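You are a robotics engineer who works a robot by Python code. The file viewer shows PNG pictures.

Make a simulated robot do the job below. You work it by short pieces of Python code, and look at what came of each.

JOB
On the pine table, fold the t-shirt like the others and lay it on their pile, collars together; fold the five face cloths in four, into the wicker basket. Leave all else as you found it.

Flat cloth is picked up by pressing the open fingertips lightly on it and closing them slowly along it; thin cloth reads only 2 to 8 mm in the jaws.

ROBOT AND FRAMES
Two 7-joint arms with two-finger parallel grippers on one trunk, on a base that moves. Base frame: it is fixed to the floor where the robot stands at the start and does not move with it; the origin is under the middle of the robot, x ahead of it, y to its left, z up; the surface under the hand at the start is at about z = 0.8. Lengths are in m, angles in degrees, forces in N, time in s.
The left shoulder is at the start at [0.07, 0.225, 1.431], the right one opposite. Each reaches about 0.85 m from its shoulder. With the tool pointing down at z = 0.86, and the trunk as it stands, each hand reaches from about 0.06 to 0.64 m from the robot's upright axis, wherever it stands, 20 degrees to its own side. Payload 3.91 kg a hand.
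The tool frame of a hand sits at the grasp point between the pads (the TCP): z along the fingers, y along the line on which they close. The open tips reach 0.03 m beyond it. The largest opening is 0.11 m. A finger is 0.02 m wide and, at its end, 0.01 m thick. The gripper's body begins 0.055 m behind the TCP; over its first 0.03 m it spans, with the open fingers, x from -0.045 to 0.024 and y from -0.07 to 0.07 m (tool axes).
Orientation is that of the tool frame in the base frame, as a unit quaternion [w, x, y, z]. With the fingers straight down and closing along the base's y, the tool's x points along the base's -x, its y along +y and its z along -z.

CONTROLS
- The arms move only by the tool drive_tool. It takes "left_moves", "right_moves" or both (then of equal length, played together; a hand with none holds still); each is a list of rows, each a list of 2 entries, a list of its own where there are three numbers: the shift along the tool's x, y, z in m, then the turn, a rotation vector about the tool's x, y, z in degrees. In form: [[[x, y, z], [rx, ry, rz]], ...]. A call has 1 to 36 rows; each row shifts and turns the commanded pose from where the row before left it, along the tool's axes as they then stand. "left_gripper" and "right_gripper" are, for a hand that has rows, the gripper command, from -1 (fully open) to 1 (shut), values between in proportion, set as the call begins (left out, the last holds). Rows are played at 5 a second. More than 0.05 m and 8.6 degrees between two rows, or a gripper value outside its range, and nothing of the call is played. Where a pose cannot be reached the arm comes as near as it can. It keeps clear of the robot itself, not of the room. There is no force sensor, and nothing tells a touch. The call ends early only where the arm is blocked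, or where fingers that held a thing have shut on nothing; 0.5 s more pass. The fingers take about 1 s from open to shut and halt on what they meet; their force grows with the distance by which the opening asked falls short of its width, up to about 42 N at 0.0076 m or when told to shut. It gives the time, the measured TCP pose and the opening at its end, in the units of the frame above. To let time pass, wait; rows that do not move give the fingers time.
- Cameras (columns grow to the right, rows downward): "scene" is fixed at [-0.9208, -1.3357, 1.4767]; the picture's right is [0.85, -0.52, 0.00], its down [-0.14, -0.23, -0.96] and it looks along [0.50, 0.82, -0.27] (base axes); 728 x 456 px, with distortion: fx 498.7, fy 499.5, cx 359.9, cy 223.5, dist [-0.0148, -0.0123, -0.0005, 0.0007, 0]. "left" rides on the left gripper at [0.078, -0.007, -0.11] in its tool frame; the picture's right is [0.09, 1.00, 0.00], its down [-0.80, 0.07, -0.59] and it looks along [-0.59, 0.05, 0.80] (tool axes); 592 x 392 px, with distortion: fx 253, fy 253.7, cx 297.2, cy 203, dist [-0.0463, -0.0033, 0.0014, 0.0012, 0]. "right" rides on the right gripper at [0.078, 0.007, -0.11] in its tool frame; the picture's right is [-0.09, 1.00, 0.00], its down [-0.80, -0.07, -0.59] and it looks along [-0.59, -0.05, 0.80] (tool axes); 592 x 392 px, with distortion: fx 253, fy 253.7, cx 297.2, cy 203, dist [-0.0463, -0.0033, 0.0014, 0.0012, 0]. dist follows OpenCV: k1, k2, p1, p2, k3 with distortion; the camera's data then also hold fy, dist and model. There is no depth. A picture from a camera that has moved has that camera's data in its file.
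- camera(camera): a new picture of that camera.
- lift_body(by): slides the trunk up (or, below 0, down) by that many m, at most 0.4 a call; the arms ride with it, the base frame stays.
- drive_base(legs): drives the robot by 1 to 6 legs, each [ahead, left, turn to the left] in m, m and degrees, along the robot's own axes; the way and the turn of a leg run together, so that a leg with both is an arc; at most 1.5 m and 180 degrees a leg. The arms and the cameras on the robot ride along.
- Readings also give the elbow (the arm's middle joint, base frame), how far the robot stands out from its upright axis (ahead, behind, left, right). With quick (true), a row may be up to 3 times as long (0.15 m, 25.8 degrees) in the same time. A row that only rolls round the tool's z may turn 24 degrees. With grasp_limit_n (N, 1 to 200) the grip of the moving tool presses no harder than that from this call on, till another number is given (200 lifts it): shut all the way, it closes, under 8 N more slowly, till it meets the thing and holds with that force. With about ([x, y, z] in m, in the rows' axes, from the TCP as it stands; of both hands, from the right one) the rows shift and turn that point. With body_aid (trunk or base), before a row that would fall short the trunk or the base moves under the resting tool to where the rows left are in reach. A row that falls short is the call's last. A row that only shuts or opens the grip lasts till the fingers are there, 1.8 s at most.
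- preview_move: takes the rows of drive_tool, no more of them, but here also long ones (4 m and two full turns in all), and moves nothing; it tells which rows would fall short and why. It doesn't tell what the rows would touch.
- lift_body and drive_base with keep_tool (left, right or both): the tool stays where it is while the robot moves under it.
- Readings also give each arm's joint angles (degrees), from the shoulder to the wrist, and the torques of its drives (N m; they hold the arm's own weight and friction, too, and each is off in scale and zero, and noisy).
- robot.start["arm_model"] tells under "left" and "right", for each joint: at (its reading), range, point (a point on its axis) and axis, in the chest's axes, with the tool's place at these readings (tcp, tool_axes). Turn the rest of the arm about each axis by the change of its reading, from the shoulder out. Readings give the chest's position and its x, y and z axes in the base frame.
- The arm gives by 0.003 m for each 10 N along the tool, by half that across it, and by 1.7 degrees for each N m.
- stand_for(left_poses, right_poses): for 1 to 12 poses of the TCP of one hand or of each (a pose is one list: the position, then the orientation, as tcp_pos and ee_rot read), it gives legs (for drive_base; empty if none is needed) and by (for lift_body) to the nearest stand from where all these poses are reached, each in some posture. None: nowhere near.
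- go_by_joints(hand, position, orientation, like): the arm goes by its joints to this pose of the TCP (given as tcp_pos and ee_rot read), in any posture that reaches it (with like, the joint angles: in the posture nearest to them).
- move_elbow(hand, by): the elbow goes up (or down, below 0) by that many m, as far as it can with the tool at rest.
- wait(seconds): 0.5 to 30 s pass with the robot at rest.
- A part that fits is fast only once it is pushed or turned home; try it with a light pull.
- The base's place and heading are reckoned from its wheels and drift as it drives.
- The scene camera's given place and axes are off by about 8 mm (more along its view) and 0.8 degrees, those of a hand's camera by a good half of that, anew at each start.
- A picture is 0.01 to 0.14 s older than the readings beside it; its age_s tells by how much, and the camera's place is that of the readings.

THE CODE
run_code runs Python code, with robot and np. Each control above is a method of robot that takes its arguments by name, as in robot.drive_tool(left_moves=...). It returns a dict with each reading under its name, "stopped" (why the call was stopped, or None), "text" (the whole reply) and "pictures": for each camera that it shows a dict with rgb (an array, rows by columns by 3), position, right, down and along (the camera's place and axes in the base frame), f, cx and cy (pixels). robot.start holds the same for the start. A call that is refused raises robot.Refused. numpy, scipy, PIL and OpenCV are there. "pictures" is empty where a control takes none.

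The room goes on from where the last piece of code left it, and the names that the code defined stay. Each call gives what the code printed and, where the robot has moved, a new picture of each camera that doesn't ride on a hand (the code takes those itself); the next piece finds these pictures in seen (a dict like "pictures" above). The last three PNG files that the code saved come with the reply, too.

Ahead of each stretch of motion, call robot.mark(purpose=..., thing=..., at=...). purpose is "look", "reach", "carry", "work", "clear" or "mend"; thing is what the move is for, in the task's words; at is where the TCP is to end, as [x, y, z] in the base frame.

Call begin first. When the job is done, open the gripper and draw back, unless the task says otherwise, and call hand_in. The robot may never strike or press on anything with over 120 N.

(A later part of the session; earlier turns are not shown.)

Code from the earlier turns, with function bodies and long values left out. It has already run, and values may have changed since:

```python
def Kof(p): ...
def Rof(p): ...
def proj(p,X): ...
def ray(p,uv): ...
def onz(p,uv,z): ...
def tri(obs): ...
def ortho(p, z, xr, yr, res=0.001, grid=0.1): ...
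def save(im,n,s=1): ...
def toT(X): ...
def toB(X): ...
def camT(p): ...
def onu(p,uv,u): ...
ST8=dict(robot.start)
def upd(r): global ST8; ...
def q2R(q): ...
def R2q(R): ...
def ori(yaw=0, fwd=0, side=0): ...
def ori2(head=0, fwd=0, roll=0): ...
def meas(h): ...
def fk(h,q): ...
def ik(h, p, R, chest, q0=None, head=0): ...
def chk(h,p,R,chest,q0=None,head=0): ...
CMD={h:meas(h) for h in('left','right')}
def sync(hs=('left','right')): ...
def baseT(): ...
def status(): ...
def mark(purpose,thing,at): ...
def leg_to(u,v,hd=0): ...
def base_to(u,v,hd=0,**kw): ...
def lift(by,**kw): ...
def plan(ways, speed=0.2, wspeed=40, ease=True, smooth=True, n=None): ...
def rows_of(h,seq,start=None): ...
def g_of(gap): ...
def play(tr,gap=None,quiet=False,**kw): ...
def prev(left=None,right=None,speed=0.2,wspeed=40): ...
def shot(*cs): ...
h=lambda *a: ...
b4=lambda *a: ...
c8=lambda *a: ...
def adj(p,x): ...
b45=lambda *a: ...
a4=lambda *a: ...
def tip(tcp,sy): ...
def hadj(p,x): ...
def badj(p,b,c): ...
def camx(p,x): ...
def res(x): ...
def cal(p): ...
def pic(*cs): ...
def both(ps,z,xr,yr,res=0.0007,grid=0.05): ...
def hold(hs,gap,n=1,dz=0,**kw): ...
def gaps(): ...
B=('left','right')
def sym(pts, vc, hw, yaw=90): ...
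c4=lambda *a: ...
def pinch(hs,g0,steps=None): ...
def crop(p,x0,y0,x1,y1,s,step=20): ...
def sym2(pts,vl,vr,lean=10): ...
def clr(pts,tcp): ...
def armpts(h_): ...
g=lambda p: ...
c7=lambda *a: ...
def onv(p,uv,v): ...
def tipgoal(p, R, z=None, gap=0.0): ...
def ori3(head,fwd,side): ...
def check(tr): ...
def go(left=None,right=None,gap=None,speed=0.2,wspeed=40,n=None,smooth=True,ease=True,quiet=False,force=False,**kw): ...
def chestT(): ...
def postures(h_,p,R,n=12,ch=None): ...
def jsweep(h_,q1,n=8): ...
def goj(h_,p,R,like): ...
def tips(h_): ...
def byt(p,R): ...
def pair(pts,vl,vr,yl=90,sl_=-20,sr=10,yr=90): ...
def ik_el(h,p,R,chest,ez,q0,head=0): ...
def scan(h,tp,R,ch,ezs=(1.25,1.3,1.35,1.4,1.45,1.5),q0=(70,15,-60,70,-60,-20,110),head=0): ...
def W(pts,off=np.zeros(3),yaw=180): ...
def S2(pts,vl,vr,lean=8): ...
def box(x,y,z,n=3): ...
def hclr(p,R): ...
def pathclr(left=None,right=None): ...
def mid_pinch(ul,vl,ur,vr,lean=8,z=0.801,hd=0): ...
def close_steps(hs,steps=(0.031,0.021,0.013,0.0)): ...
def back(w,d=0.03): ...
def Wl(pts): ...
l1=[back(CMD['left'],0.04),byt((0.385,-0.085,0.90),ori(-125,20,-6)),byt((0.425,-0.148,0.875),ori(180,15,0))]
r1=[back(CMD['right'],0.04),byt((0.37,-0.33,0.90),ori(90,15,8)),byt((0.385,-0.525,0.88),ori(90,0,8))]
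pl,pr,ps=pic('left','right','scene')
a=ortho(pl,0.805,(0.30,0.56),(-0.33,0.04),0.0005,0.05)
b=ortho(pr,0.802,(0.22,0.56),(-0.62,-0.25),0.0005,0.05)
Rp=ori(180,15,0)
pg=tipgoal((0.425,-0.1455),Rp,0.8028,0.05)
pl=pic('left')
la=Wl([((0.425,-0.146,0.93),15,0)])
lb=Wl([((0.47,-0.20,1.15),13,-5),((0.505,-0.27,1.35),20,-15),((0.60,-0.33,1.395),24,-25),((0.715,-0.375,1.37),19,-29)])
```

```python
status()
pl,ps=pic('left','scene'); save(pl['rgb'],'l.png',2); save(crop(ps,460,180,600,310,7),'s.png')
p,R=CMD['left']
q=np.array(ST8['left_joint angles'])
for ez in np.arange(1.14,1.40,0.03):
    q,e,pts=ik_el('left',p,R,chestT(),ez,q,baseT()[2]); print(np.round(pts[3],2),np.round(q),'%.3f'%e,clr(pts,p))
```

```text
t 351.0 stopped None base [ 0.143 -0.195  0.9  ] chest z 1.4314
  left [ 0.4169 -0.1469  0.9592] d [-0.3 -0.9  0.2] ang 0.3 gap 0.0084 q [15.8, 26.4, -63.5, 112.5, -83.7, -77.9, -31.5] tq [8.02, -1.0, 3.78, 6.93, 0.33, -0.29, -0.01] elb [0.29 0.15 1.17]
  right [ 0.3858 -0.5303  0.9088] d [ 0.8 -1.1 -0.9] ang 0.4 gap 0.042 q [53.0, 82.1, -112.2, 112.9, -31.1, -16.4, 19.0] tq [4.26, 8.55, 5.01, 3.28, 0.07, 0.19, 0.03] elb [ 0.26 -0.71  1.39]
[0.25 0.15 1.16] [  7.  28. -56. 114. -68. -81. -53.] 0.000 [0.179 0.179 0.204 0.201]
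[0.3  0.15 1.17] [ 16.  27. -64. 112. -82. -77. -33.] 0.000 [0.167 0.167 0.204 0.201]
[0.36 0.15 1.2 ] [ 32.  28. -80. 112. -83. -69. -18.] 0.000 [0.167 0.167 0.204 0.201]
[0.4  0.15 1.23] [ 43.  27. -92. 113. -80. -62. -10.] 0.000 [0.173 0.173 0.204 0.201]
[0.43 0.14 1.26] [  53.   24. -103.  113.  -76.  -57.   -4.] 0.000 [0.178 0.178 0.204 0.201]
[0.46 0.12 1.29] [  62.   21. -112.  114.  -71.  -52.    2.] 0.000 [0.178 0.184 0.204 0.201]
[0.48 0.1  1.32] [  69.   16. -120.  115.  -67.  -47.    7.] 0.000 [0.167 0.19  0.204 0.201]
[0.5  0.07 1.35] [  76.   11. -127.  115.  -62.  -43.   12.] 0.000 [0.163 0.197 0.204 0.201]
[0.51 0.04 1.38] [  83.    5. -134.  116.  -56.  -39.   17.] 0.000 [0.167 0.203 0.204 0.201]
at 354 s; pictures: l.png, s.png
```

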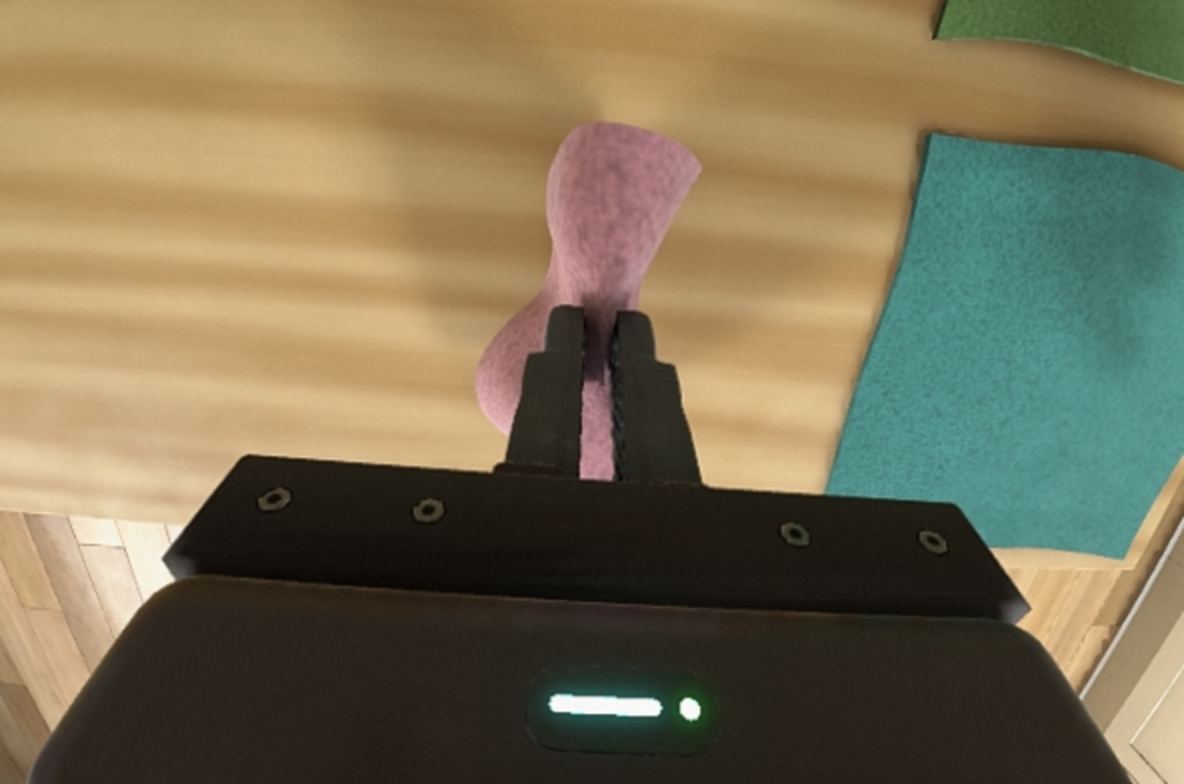

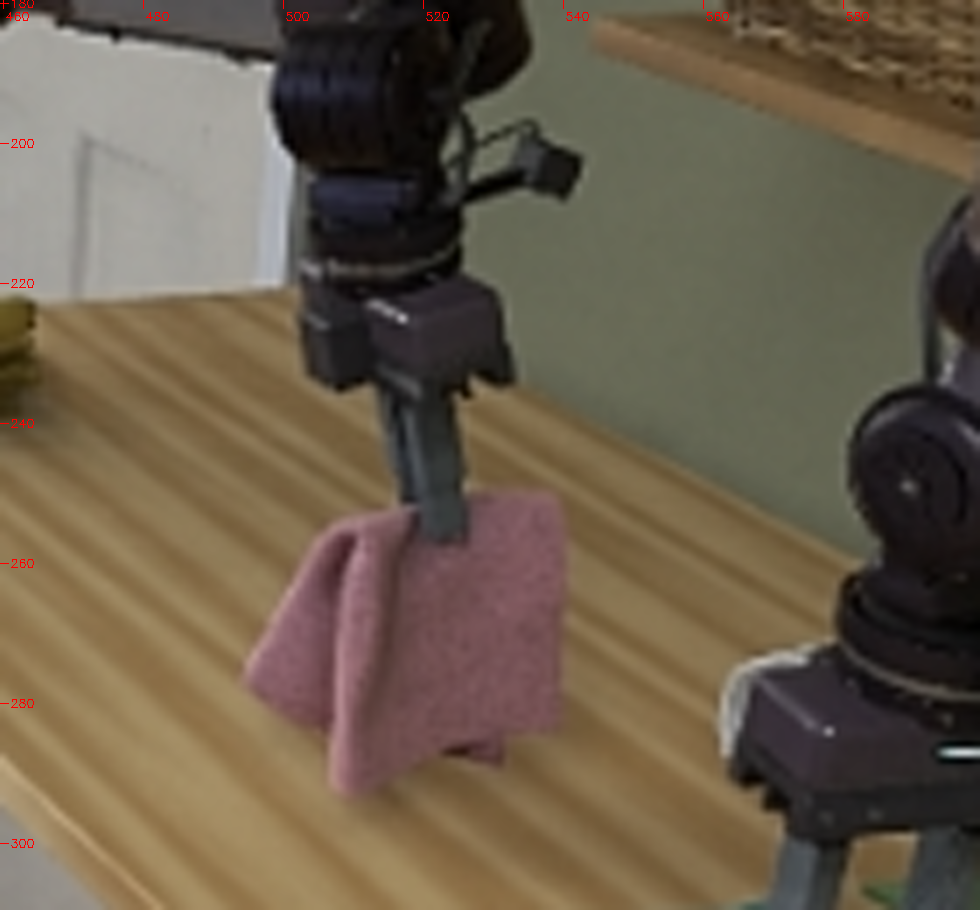

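```python
print(tri([(pl,(478/2,385/2)),(ps,(495,277))]))
upd(robot.move_elbow(hand='left',by=0.12)); status()
prev(left=lb)
```

```text
(array([ 0.3675, -0.0866,  0.8296]), [array([-1.3,  1.6]), array([0.6, 0.3])])
t 354.3 stopped None base [ 0.143 -0.195  0.9  ] chest z 1.4314
  left [ 0.4168 -0.1471  0.959 ] d [-0.5 -1.1  0. ] ang 0.3 gap 0.0084 q [15.9, 26.3, -63.6, 112.4, -83.6, -78.0, -31.5] tq [7.46, -0.55, 4.06, 7.2, 0.22, -0.2, 0.02] elb [0.29 0.15 1.17]
  right [ 0.3856 -0.5305  0.9086] d [ 0.6 -1.3 -1.1] ang 0.4 gap 0.042 q [52.9, 82.1, -112.2, 112.9, -31.0, -16.4, 18.9] tq [3.97, 8.72, 5.11, 3.33, 0.08, 0.17, 0.0] elb [ 0.26 -0.71  1.39]
18 rows; left hand would fall short: row 6, 7, 8, 9, 10, 11, 15, 17, 18 (row 6: joint 6 at its end (1 is at the shoulder); short by 0.019 m and 0.0 degrees; another posture of the arm reaches the last pose; with body_aid the robot looks for a place from which the rows are in reach)
at 355 s; pictures: scene
```

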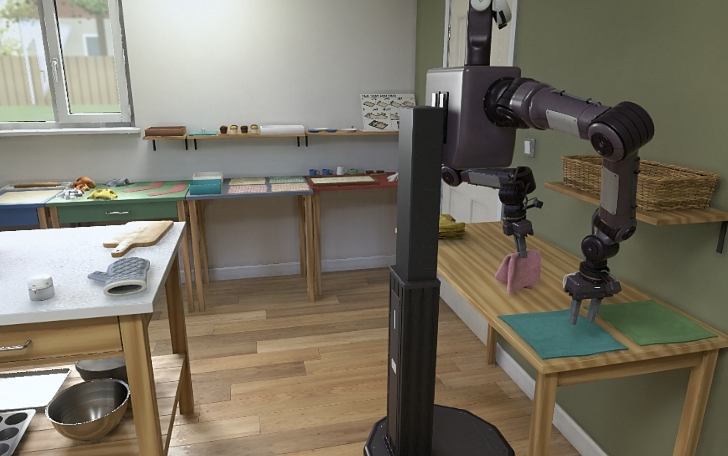

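```python
print(ST8['text'][:300])
for s0,f0 in((-15,15),(-25,15),(-15,5),(-25,5)):
    lb=Wl([((0.445,-0.20,0.96),f0,s0),((0.47,-0.25,1.15),f0,s0),((0.505,-0.29,1.35),20,min(s0,-18)),((0.60,-0.335,1.395),24,-25),((0.715,-0.375,1.37),19,-29)])
    print(s0,f0); prev(left=lb)
```

```text
t: 354.3
left_tcp_pos: [0.3476, -0.273, 0.959]
left_ee_rot: [0.02, 0.978, -0.163, 0.13]
left_finger_gap: 0.0084
left_joint angles: [15.9, 26.3, -63.6, 112.4, -83.6, -78.0, -31.5]
left_joint torques: [7.46, -0.55, 4.06, 7.2, 0.22, -0.2, 0.02]
left_elbow: [0.326, 0.046, 1.168]
left hand out of reach, 
-15 15
19 rows; every row is in reach
-25 15
20 rows; every row is in reach
-15 5
19 rows; every row is in reach
-25 5
21 rows; every row is in reach
at 355 s; pictures: scene
```

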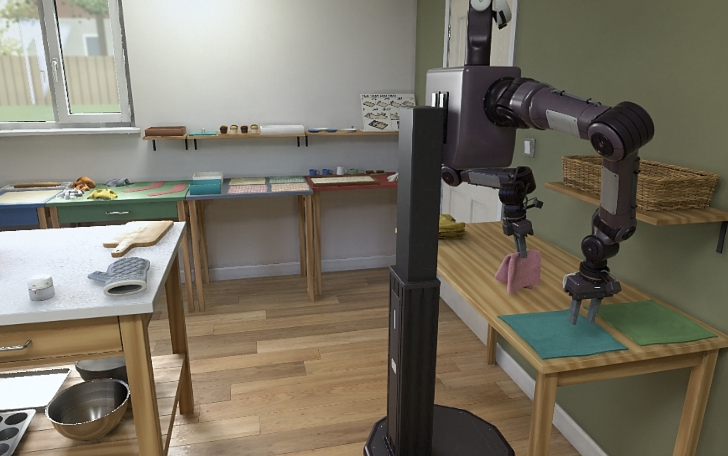

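```python
lb=Wl([((0.445,-0.20,0.96),15,-16),((0.47,-0.25,1.15),15,-16),((0.505,-0.29,1.36),20,-19)])
go(left=lb,speed=0.2)
lc=Wl([((0.60,-0.335,1.395),24,-25),((0.715,-0.375,1.37),19,-29)])
prev(left=lc); pathclr(lc)
```

```text
t 358.0 stopped None base [ 0.143 -0.195  0.9  ] chest z 1.4323
  left [ 0.4942 -0.2842  1.3865] d [-0.5 -3.3 -0.2] ang 0.3 gap 0.0081 q [131.6, 14.0, -85.5, 118.4, -70.5, 16.5, 27.5] tq [11.06, 4.03, 7.38, -5.24, 0.37, -0.51, 0.08] elb [0.43 0.09 1.63]
  right [ 0.3857 -0.5303  0.9086] d [ 0.7 -1.2 -1.1] ang 0.4 gap 0.042 q [53.0, 81.9, -112.4, 112.8, -30.8, -16.6, 19.0] tq [3.62, 9.7, 4.97, 3.71, 0.18, 0.09, -0.01] elb [ 0.26 -0.71  1.39]
6 rows; every row is in reach
left hand clr 0.075 at 6/7 arm clr 0.312 at 6 end q [ 121.   -0. -101.   71.  -55.   21.   -2.]
at 359 s; pictures: scene
```

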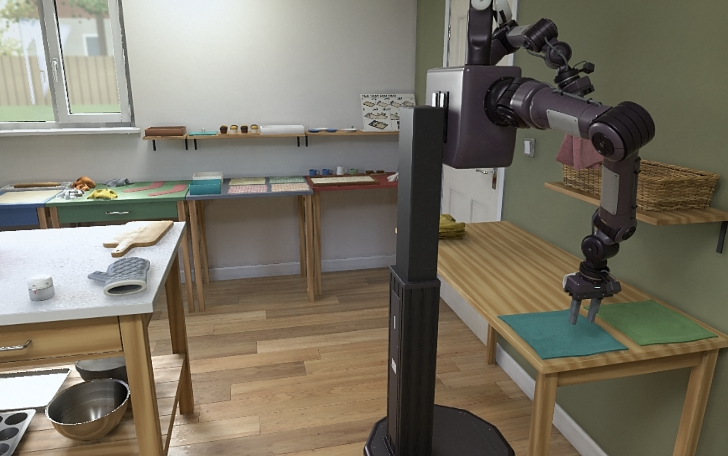

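```python
go(left=lc,speed=0.18)
pl,ps=pic('left','scene'); save(pl['rgb'],'l.png',2); save(crop(ps,560,40,728,230,6),'s.png')
a=ortho(pl,1.235,(0.55,0.9),(-0.52,-0.05),0.0006,0.05); b=ortho(pl,1.15,(0.55,0.9),(-0.52,-0.05),0.0006,0.05)
save(np.concatenate([a,b],1),'o.png')
```

```text
t 361.5 stopped None base [ 0.143 -0.195  0.9  ] chest z 1.4326
  left [ 0.7043 -0.3642  1.3948] d [-1. -3. -0.] ang 0.4 gap 0.0079 q [121.2, -0.5, -99.5, 70.6, -56.8, 19.9, -2.1] tq [17.57, 4.21, 8.07, -4.94, 1.32, -0.3, 0.06] elb [0.47 0.01 1.58]
  right [ 0.3848 -0.5303  0.9088] d [-0.2 -1.1 -0.9] ang 0.4 gap 0.042 q [52.9, 82.0, -112.5, 113.0, -30.7, -16.7, 18.9] tq [4.16, 8.37, 5.09, 3.13, 0.02, 0.23, 0.03] elb [ 0.26 -0.71  1.39]
at 362 s; pictures: scene, l.png, s.png, o.png
```

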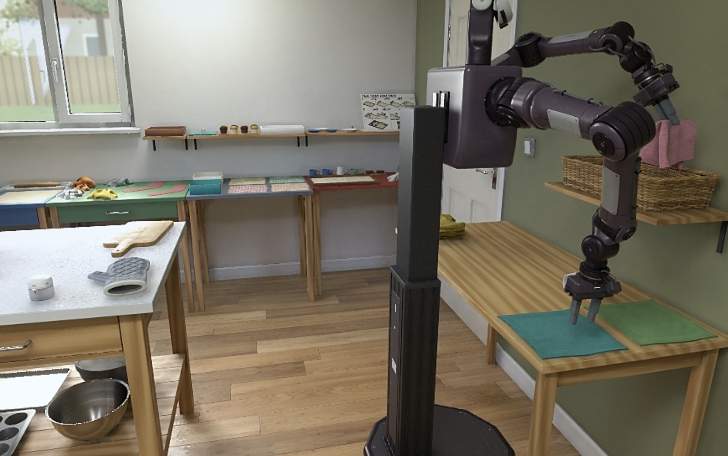

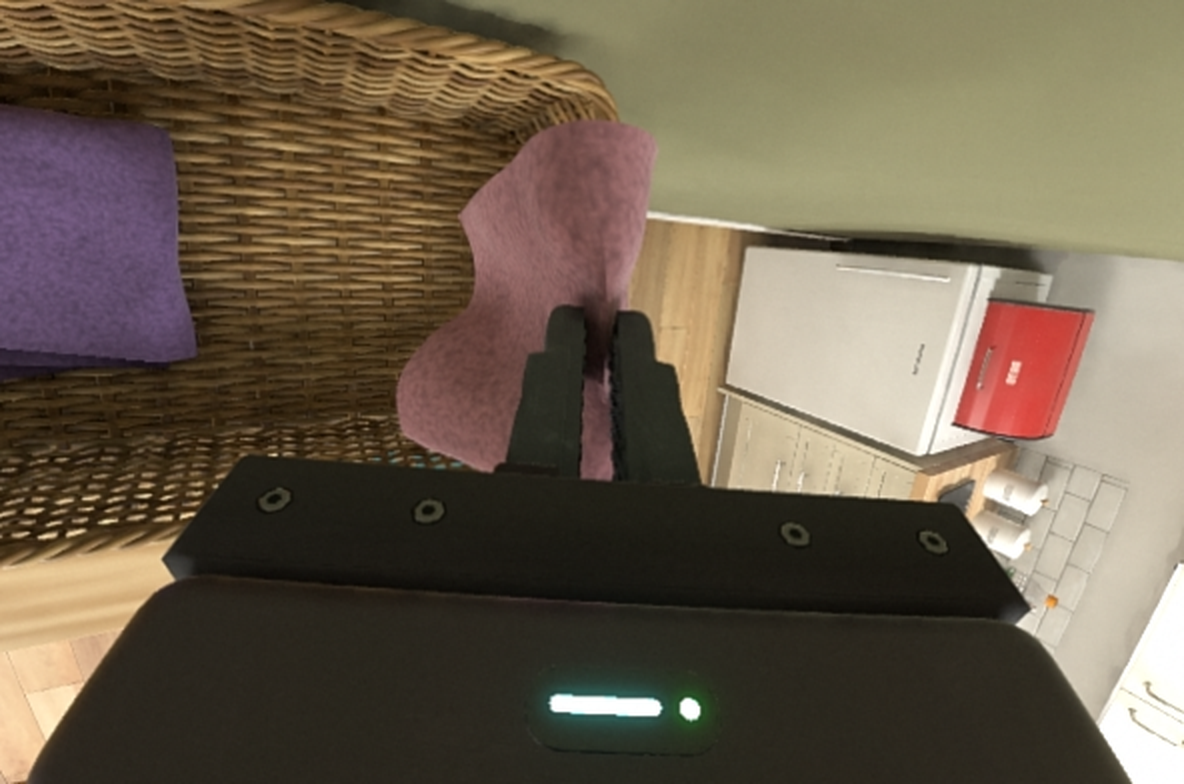

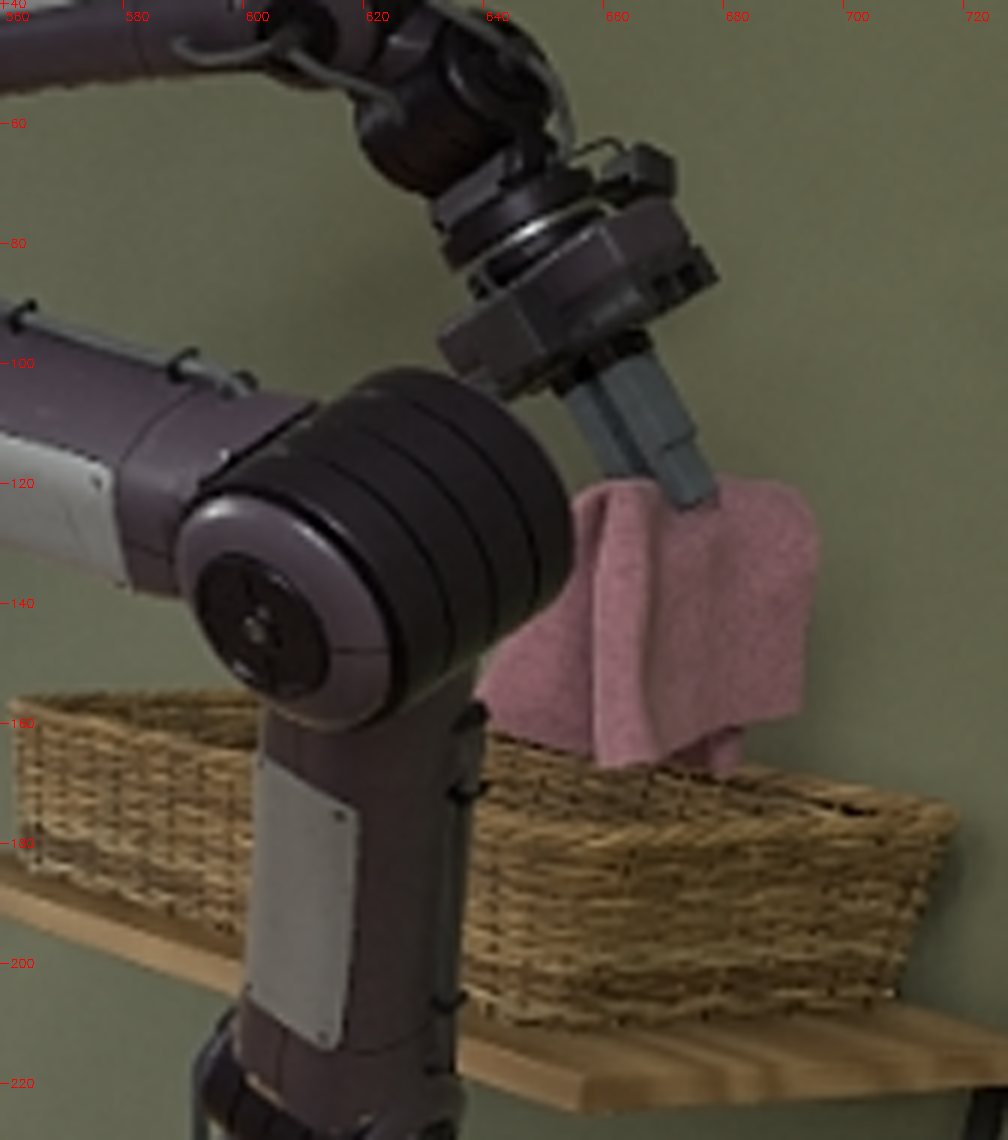

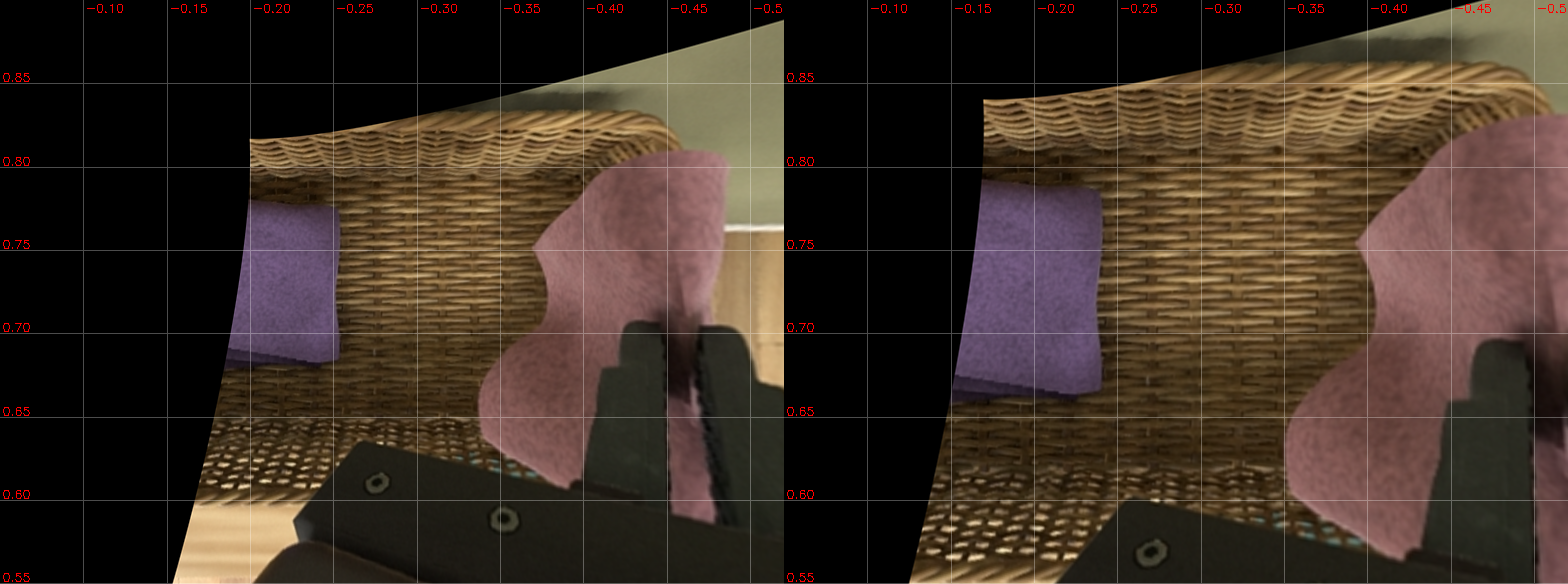

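```python
print(tri([(pl,(400/2,410/2)),(ps,(638.5,156))]))
print(tri([(pl,(462/2,215/2)),(ps,(682,168))]))
for u in (0.645,0.66): print(onu(ps,(661,167),u))
for u in (0.76,0.775): print(onu(ps,(693,158),u))
print(proj(ps,tips('left')),tips('left'))
```

```text
(array([ 0.6632, -0.3314,  1.2737]), [array([-1.1,  1.4]), array([0.6, 0.1])])
(array([ 0.7594, -0.3779,  1.2413]), [array([ 8.2, -7.4]), array([-4.4,  0.5])])
[[ 0.645  -0.4355  1.2591]]
[[ 0.66   -0.42    1.2561]]
[[ 0.76   -0.4231  1.2781]]
[[ 0.775  -0.409   1.2756]]
[671.1069 123.3257] [ 0.715 -0.375  1.37 ]
at 362 s; pictures: none, as the robot has not moved
```

```python
w1=Wl([((0.719,-0.378,1.31),16,-29),((0.72,-0.402,1.268),15,-27)])
w2=Wl([((0.72,-0.397,1.252),15,-27),((0.72,-0.363,1.238),15,-29),((0.72,-0.32,1.218),15,-32)])
w3=Wl([((0.72,-0.295,1.196),15,-35),((0.72,-0.281,1.173),15,-37)])
prev(left=w1+w2+w3); pathclr(w1+w2+w3)
go(left=w1,speed=0.12,quiet=True)
pl=pic('left'); save(pl['rgb'],'l0.png',2)
go(left=w2,speed=0.08)
pl=pic('left'); save(pl['rgb'],'l.png',2); save(ortho(pl,1.155,(0.58,0.85),(-0.5,-0.15),0.0004,0.05),'o.png')
```

```text
8 rows; every row is in reach
left hand clr 0.004 at 7/8 arm clr 0.103 at 7 end q [ 100.   22. -110.   89.  -34.    7.  -13.]
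t 366.6 stopped None base [ 0.143 -0.195  0.9  ] chest z 1.4319
  left [ 0.7122 -0.3072  1.2428] d [-0.1 -2.5  0.2] ang 0.4 gap 0.0079 q [105.9, 12.0, -106.7, 83.7, -43.3, 9.6, -7.4] tq [18.95, 1.46, 9.84, -2.85, 1.38, -0.12, 0.04] elb [0.5  0.08 1.51]
  right [ 0.3857 -0.5303  0.9086] d [ 0.7 -1.2 -1.1] ang 0.4 gap 0.042 q [52.9, 82.1, -112.4, 113.0, -30.7, -16.6, 18.9] tq [4.01, 8.77, 4.8, 3.45, 0.14, 0.21, 0.02] elb [ 0.26 -0.71  1.39]
at 367 s; pictures: scene, l0.png, l.png, o.png
```

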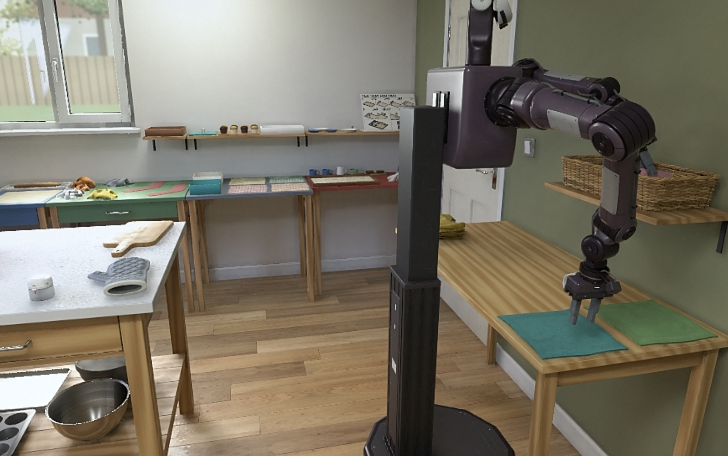

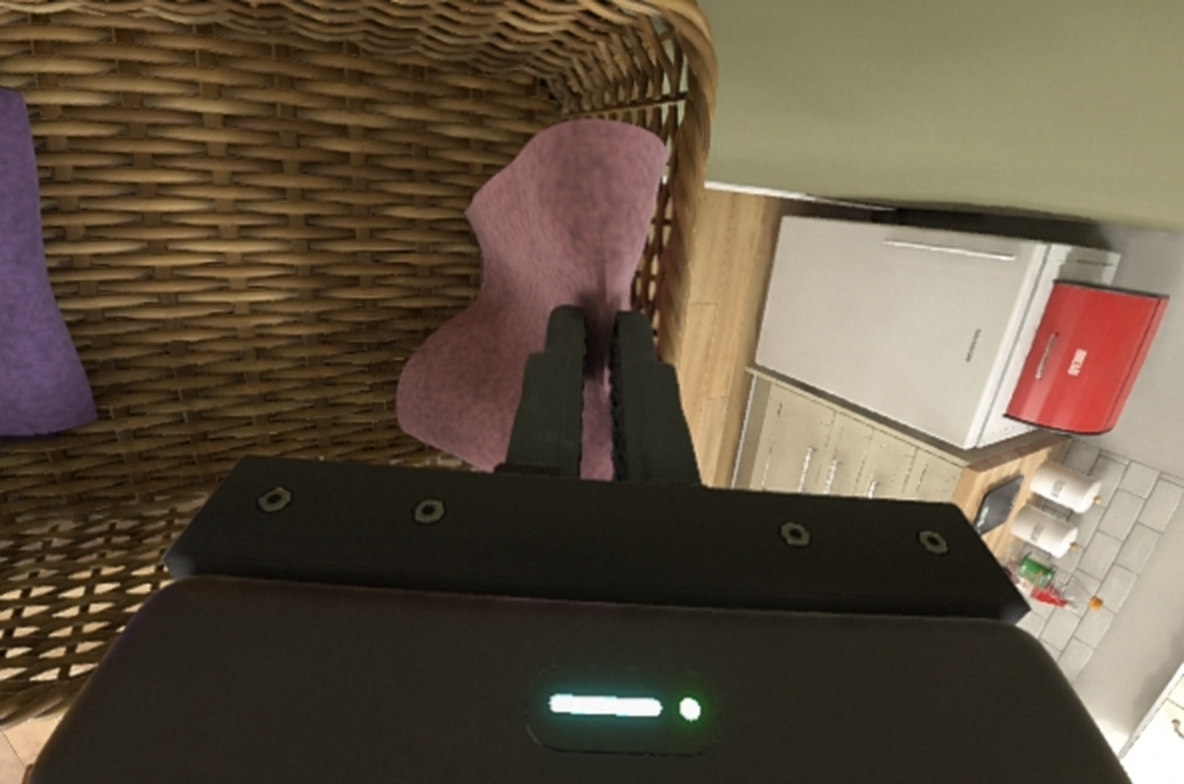

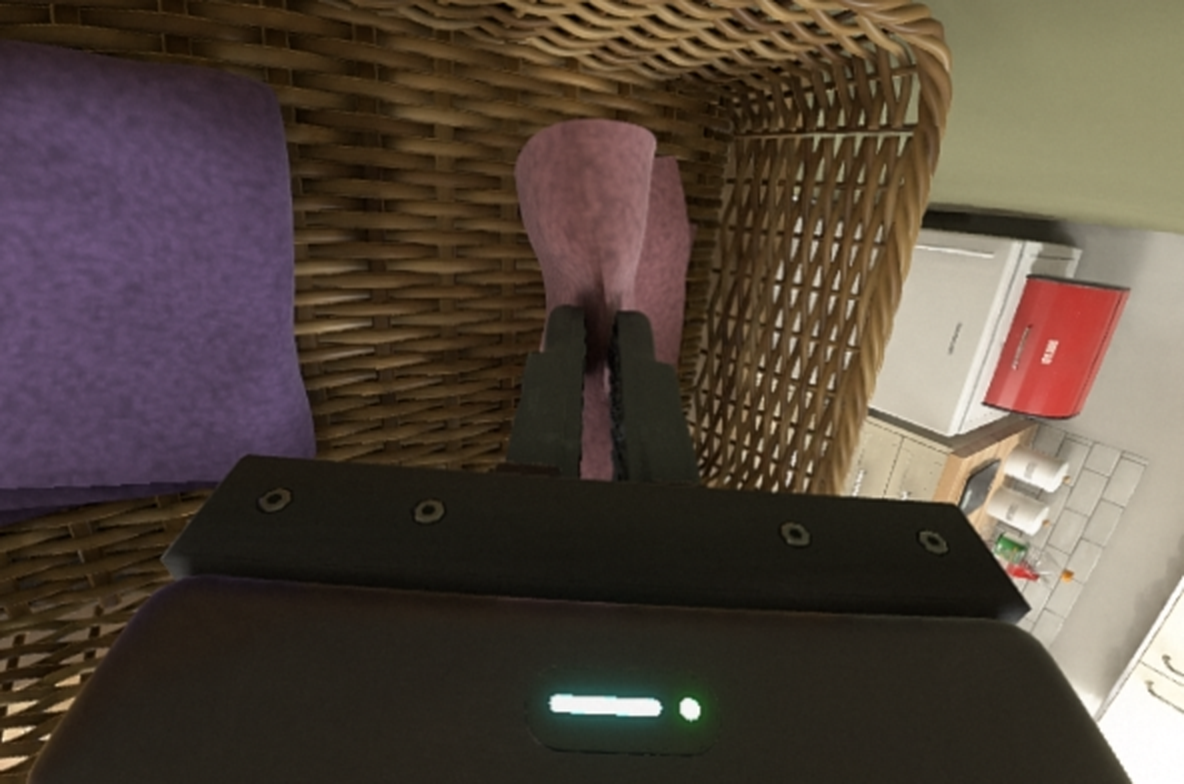

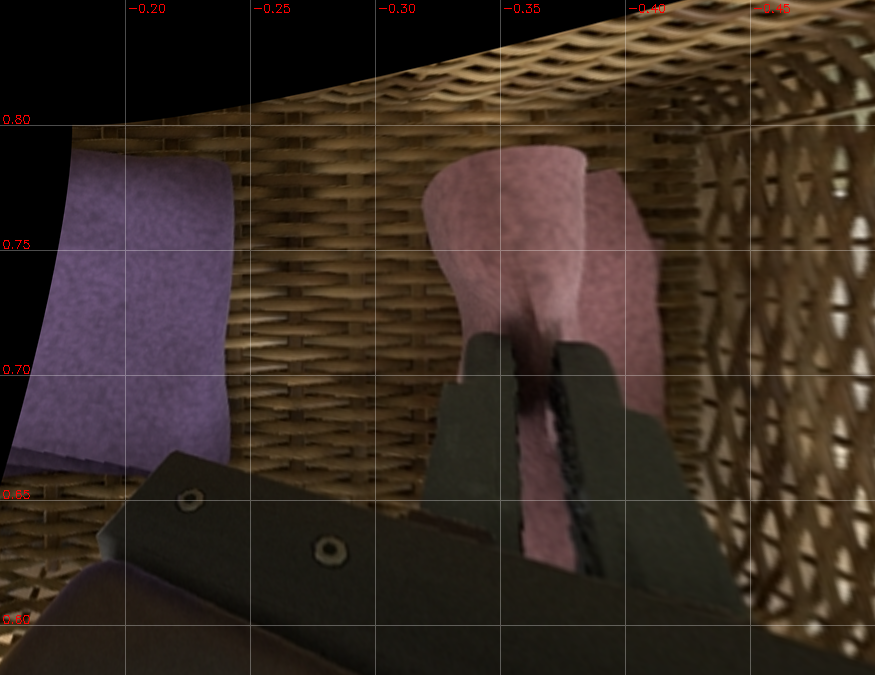

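```python
go(left=w3,speed=0.08,quiet=True)
mark('clear','pink face cloth',(0.70,-0.22,1.30))
hold(['left'],0.028)
p,R=CMD['left']; ax=R[:,2]
go(left=[(p-0.035*ax+[0,0.008,-0.002],R),byt((0.705,-0.245,1.28),ori(180,16,-28))],speed=0.1)
pl=pic('left'); save(pl['rgb'],'l.png',2); save(ortho(pl,1.165,(0.58,0.85),(-0.5,-0.08),0.0004,0.05),'o.png')
```

```text
t 370.7 stopped None base [ 0.143 -0.195  0.9  ] chest z 1.4311
  left [ 0.6966 -0.2346  1.3059] d [-0.1 -3.2  0.4] ang 0.3 gap 0.0279 q [116.5, 23.0, -106.5, 94.3, -50.0, 14.9, -6.4] tq [17.81, 1.89, 9.39, -3.32, 1.16, -0.21, -0.04] elb [0.47 0.13 1.55]
  right [ 0.3858 -0.5307  0.9085] d [ 0.8 -1.5 -1.2] ang 0.4 gap 0.042 q [53.0, 82.3, -112.4, 113.1, -30.9, -16.6, 18.9] tq [4.21, 8.28, 5.07, 3.83, 0.05, 0.09, 0.06] elb [ 0.26 -0.71  1.39]
at 371 s; pictures: scene, l.png, o.png
```

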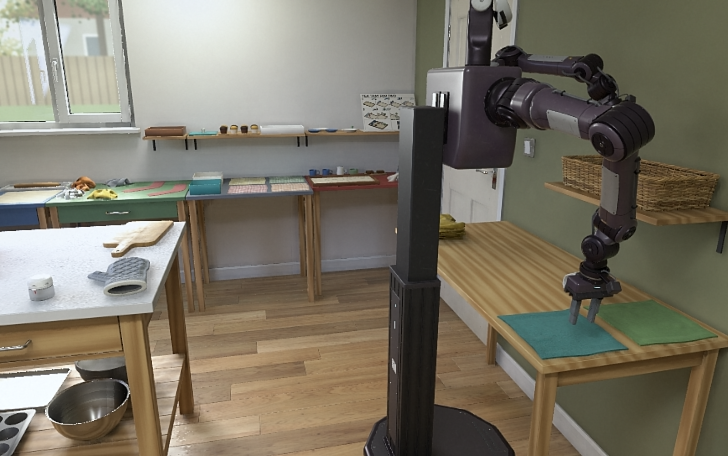

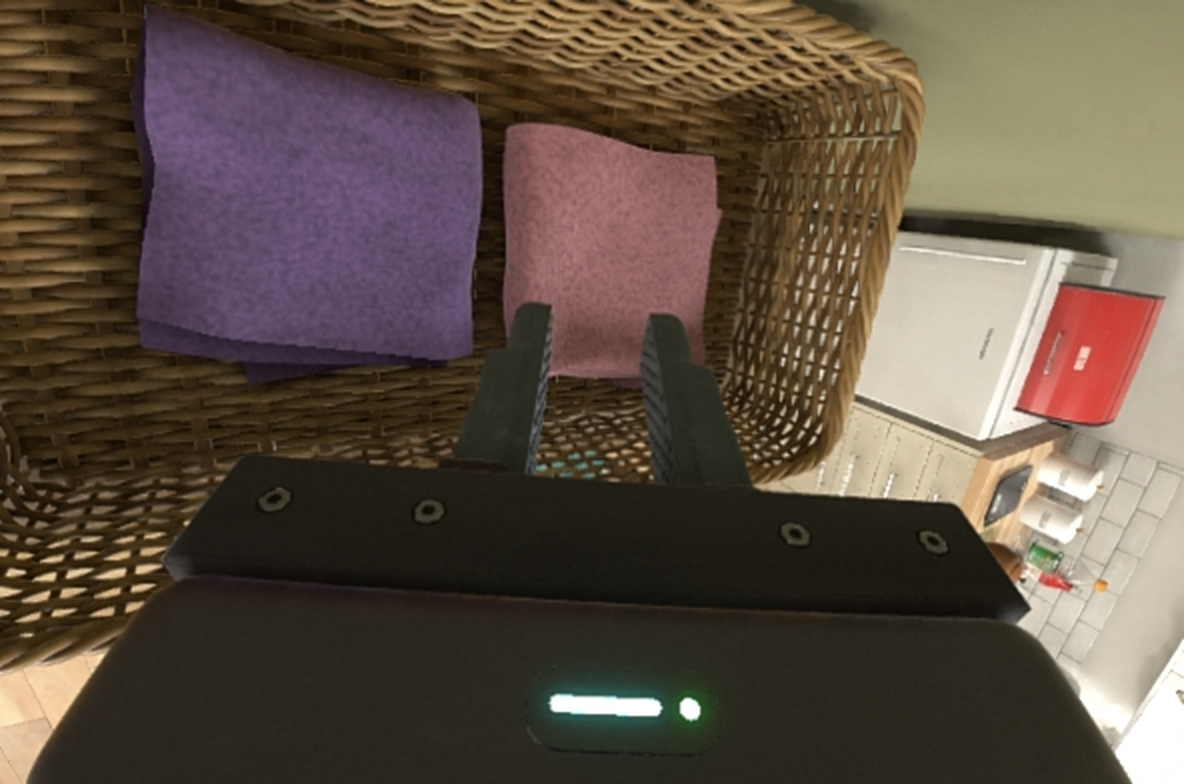

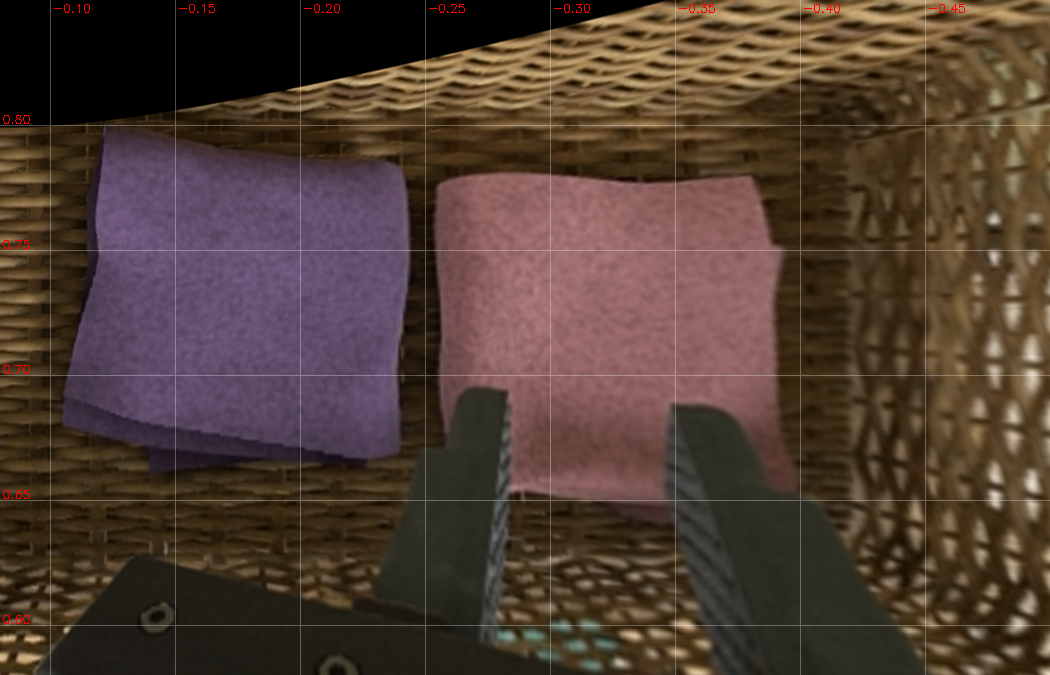

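```python
def S3(pts,dv,ll,lr=8):
    # pts: (u,vcentre,z,fwd[,lean_left])
    L_=[byt([p[0],p[1]+dv,p[2]],ori(-90,p[3],-(p[4] if len(p)>4 else ll))) for p in pts]; R_=[byt([p[0],p[1]-dv,p[2]],ori(90,p[3],lr)) for p in pts]
    return L_,R_
for ll in (15,22,30):
    L0=[byt((0.58,-0.215,1.305),ori(200,12,-18)),byt((0.48,-0.22,1.20),ori(235,8,-12)),byt((0.44,-0.28,1.02),ori(262,4,-ll*0.8)),byt((0.389,-0.345,0.86),ori(-90,0,-ll))]
    R0_=[CMD['right']]*3+[byt((0.388,-0.528,0.86),ori(90,0,8))]
    l,r=S3([(0.389,-0.4365,0.80,0),(0.392,-0.4365,0.88,3),(0.43,-0.36,0.94,10),(0.485,-0.25,0.935,16,12),(0.478,-0.24,0.913,17,10),(0.415,-0.24,0.882,23,10),(0.378,-0.24,0.819,30,10)],0.0915,ll)
    print(ll); prev(left=L0,right=R0_); prev(left=L0+l,right=R0_+r); pathclr(L0+l,R0_+r)
```

```text
15
18 rows; every row is in reach
33 rows; every row is in reach
left hand clr 0.050 at 2/34 arm clr 0.151 at 27 end q [  48.   19. -145.  100.   30.  -66.   27.]
right hand clr 0.073 at 27/34 arm clr 0.155 at 27 end q [  42.   36. -143.  103.   47.  -56.    5.]
22
18 rows; every row is in reach
33 rows; every row is in reach
left hand clr 0.050 at 2/34 arm clr 0.146 at 17 end q [  48.   19. -145.  100.   30.  -66.   27.]
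right hand clr 0.073 at 27/34 arm clr 0.155 at 27 end q [  42.   36. -143.  103.   47.  -56.    5.]
30
18 rows; every row is in reach
33 rows; every row is in reach
left hand clr 0.050 at 2/34 arm clr 0.147 at 16 end q [  48.   19. -145.  100.   30.  -66.   27.]
right hand clr 0.073 at 27/34 arm clr 0.155 at 27 end q [  42.   36. -143.  103.   47.  -56.    5.]
at 371 s; pictures: scene
```

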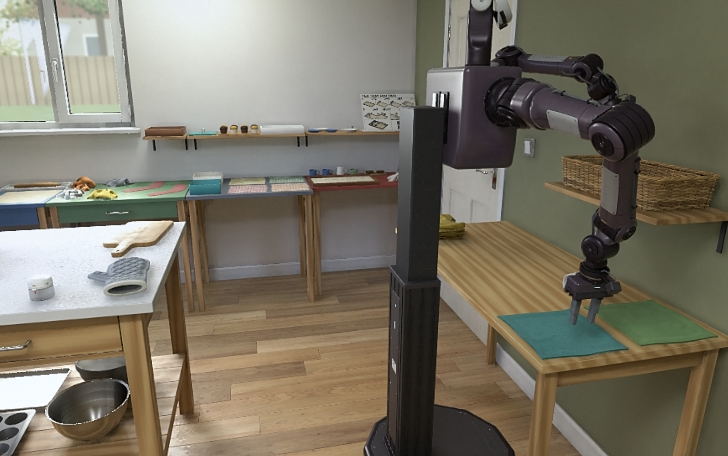

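```python
ll=18
L0=[byt((0.58,-0.215,1.305),ori(200,12,-18)),byt((0.48,-0.22,1.20),ori(235,8,-12)),byt((0.44,-0.28,1.02),ori(262,4,-ll*0.8)),byt((0.389,-0.345,0.86),ori(-90,0,-ll))]
mark('reach','teal face cloth',(0.389,-0.436,0.83))
go(left=L0,gap=0.042,speed=0.2)
print(clr(*armpts('right')),clr(*armpts('left')))
pl,pr,ps=pic('left','right','scene')
a=ortho(pl,0.802,(0.22,0.56),(-0.62,-0.25),0.0005,0.05); b=ortho(pr,0.802,(0.22,0.56),(-0.62,-0.25),0.0005,0.05)
save(np.concatenate([a,b],1),'o.png')
```

```text
t 374.7 stopped None base [ 0.143 -0.195  0.9  ] chest z 1.4328
  left [ 0.3887 -0.3363  0.8881] d [-0.3 -0.6 -0.4] ang 0.4 gap 0.0418 q [62.1, -5.9, -124.3, 85.0, -37.1, -24.5, 82.8] tq [11.63, -2.92, 7.43, 3.55, 0.78, 0.11, 0.01] elb [ 0.47 -0.01  1.28]
  right [ 0.3858 -0.5302  0.9088] d [ 0.8 -1.  -0.9] ang 0.4 gap 0.042 q [53.0, 81.8, -112.4, 112.8, -30.8, -16.6, 19.0] tq [3.81, 8.48, 4.81, 3.45, 0.22, 0.28, 0.02] elb [ 0.27 -0.71  1.39]
[0.213 0.208 0.208 0.216] [0.152 0.168 0.203 0.219]
at 375 s; pictures: scene, o.png
```

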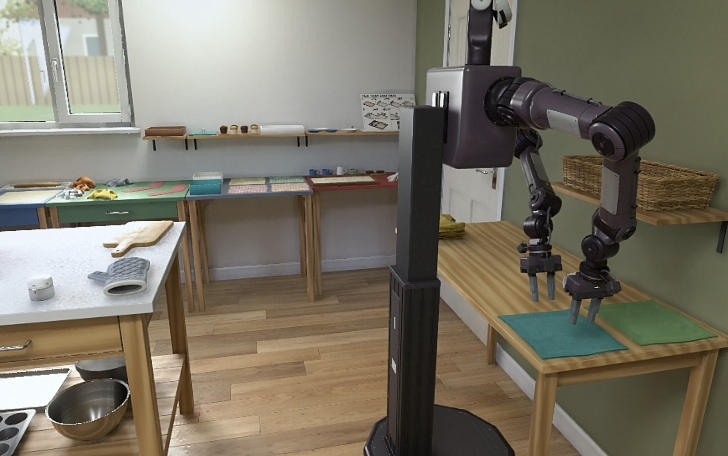

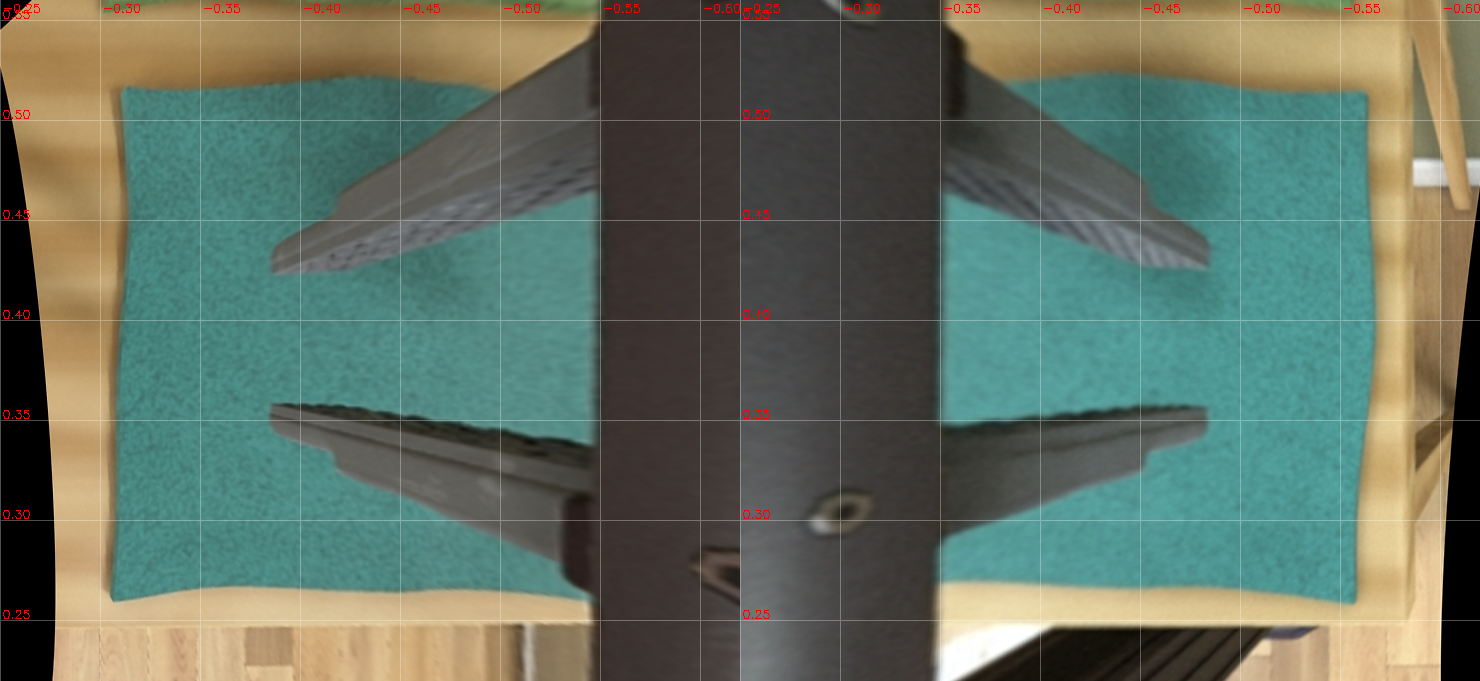

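```python
Rl,Rr=ori(-90,0,-18),ori(90,0,8)
go(left=[(tipgoal((0.3895,-0.349),Rl,0.801,0.042),Rl)],right=[(tipgoal((0.388,-0.530),Rr,0.801,0.042),Rr)],speed=0.1)
mark('work','teal face cloth',(0.38,-0.22,0.85))
close_steps(B)
pl,pr,ps=pic('left','right','scene'); save(np.concatenate([pl['rgb'],pr['rgb']],1),'h.png',1.3)
print(tips('left'),tips('right'))
```

```text
t 375.9 stopped None base [ 0.143 -0.195  0.9  ] chest z 1.4324
  left [ 0.389  -0.3397  0.8347] d [-0.5 -0.   2.1] ang 0.4 gap 0.0418 q [52.7, -6.7, -124.1, 72.8, -32.5, -23.6, 72.2] tq [9.77, -4.06, 5.47, 3.21, 0.15, 0.25, 0.0] elb [ 0.44 -0.02  1.24]
  right [ 0.3887 -0.5345  0.8338] d [ 0.7 -0.3  1.7] ang 0.4 gap 0.042 q [48.8, 69.2, -117.9, 97.5, -20.6, -12.9, 19.2] tq [3.18, 6.45, 2.62, 1.64, 0.25, 0.26, 0.1] elb [ 0.31 -0.69  1.34]
t 380.3 stopped None base [ 0.143 -0.195  0.9  ] chest z 1.432
  left [ 0.3892 -0.3409  0.8348] d [-0.3 -1.2  2.2] ang 0.2 gap 0.004 q [52.6, -6.7, -123.8, 72.7, -32.6, -23.2, 72.0] tq [9.81, -3.74, 5.58, 2.69, 0.26, 0.07, 0.0] elb [ 0.44 -0.02  1.24]
  right [ 0.3887 -0.5344  0.8341] d [ 0.7 -0.2  2. ] ang 0.4 gap 0.0042 q [48.8, 69.4, -117.9, 97.7, -20.5, -12.9, 19.0] tq [3.9, 8.31, 3.12, 0.88, 0.26, -0.07, 0.03] elb [ 0.31 -0.69  1.34]
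[ 0.3895 -0.349   0.8041] [ 0.388  -0.53    0.8024]
at 380 s; pictures: scene, h.png
```

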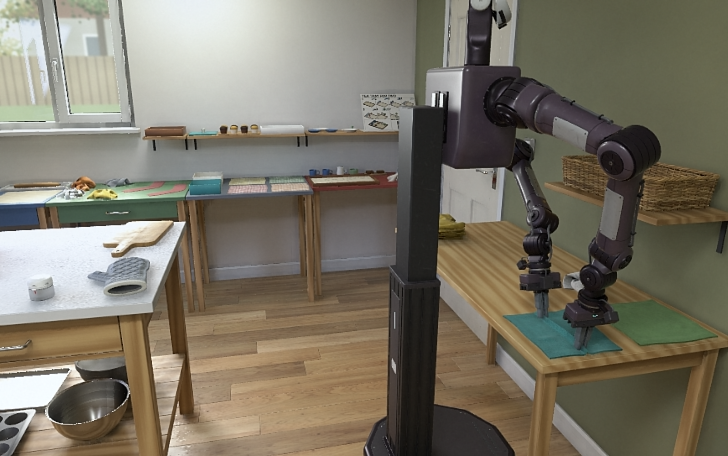

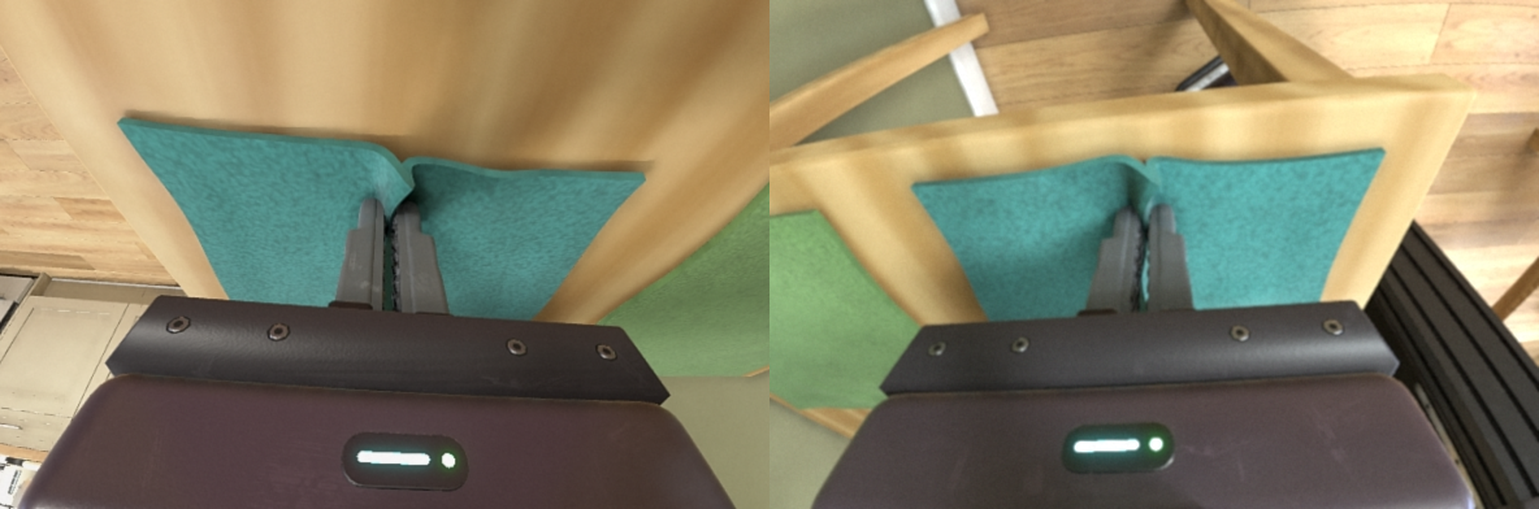

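```python
l1,r1=S3([(0.392,-0.4395,0.88,3),(0.42,-0.39,0.94,8),(0.485,-0.235,0.935,16)],0.0905,18)
l2,r2=S3([(0.478,-0.23,0.913,17),(0.45,-0.23,0.903,19),(0.415,-0.23,0.882,23),(0.39,-0.23,0.85,27),(0.378,-0.23,0.82,30)],0.0905,18)
prev(left=l1+l2+[back(l2[-1],0.04)],right=r1+r2+[back(r2[-1],0.04)])
go(left=l1,right=r1,speed=0.13)
pl,pr,ps=pic('left','right','scene'); save(np.concatenate([pl['rgb'],pr['rgb']],1),'h.png',1.3); save(crop(ps,490,220,640,340,8),'s.png')
prev(left=l2+[back(l2[-1],0.04)],right=r2+[back(r2[-1],0.04)])
```

```text
16 rows; every row is in reach
t 384.2 stopped None base [ 0.143 -0.195  0.9  ] chest z 1.4317
  left [ 0.4763 -0.1368  0.9616] d [-0.4 -1.2 -0.8] ang 0.5 gap 0.004 q [73.8, 37.5, -125.8, 117.3, -24.4, -38.4, 58.4] tq [12.5, 1.39, 6.21, 3.97, 0.57, -0.26, 0.01] elb [0.44 0.2  1.35]
  right [ 0.4766 -0.331   0.9636] d [-0.2 -1.5  0. ] ang 0.3 gap 0.0042 q [58.6, 54.0, -106.7, 121.0, -39.1, -45.0, 48.0] tq [7.51, 4.28, 6.61, 4.85, 0.37, -0.39, 0.07] elb [ 0.38 -0.65  1.33]
6 rows; every row is in reach
at 385 s; pictures: scene, h.png, s.png
```

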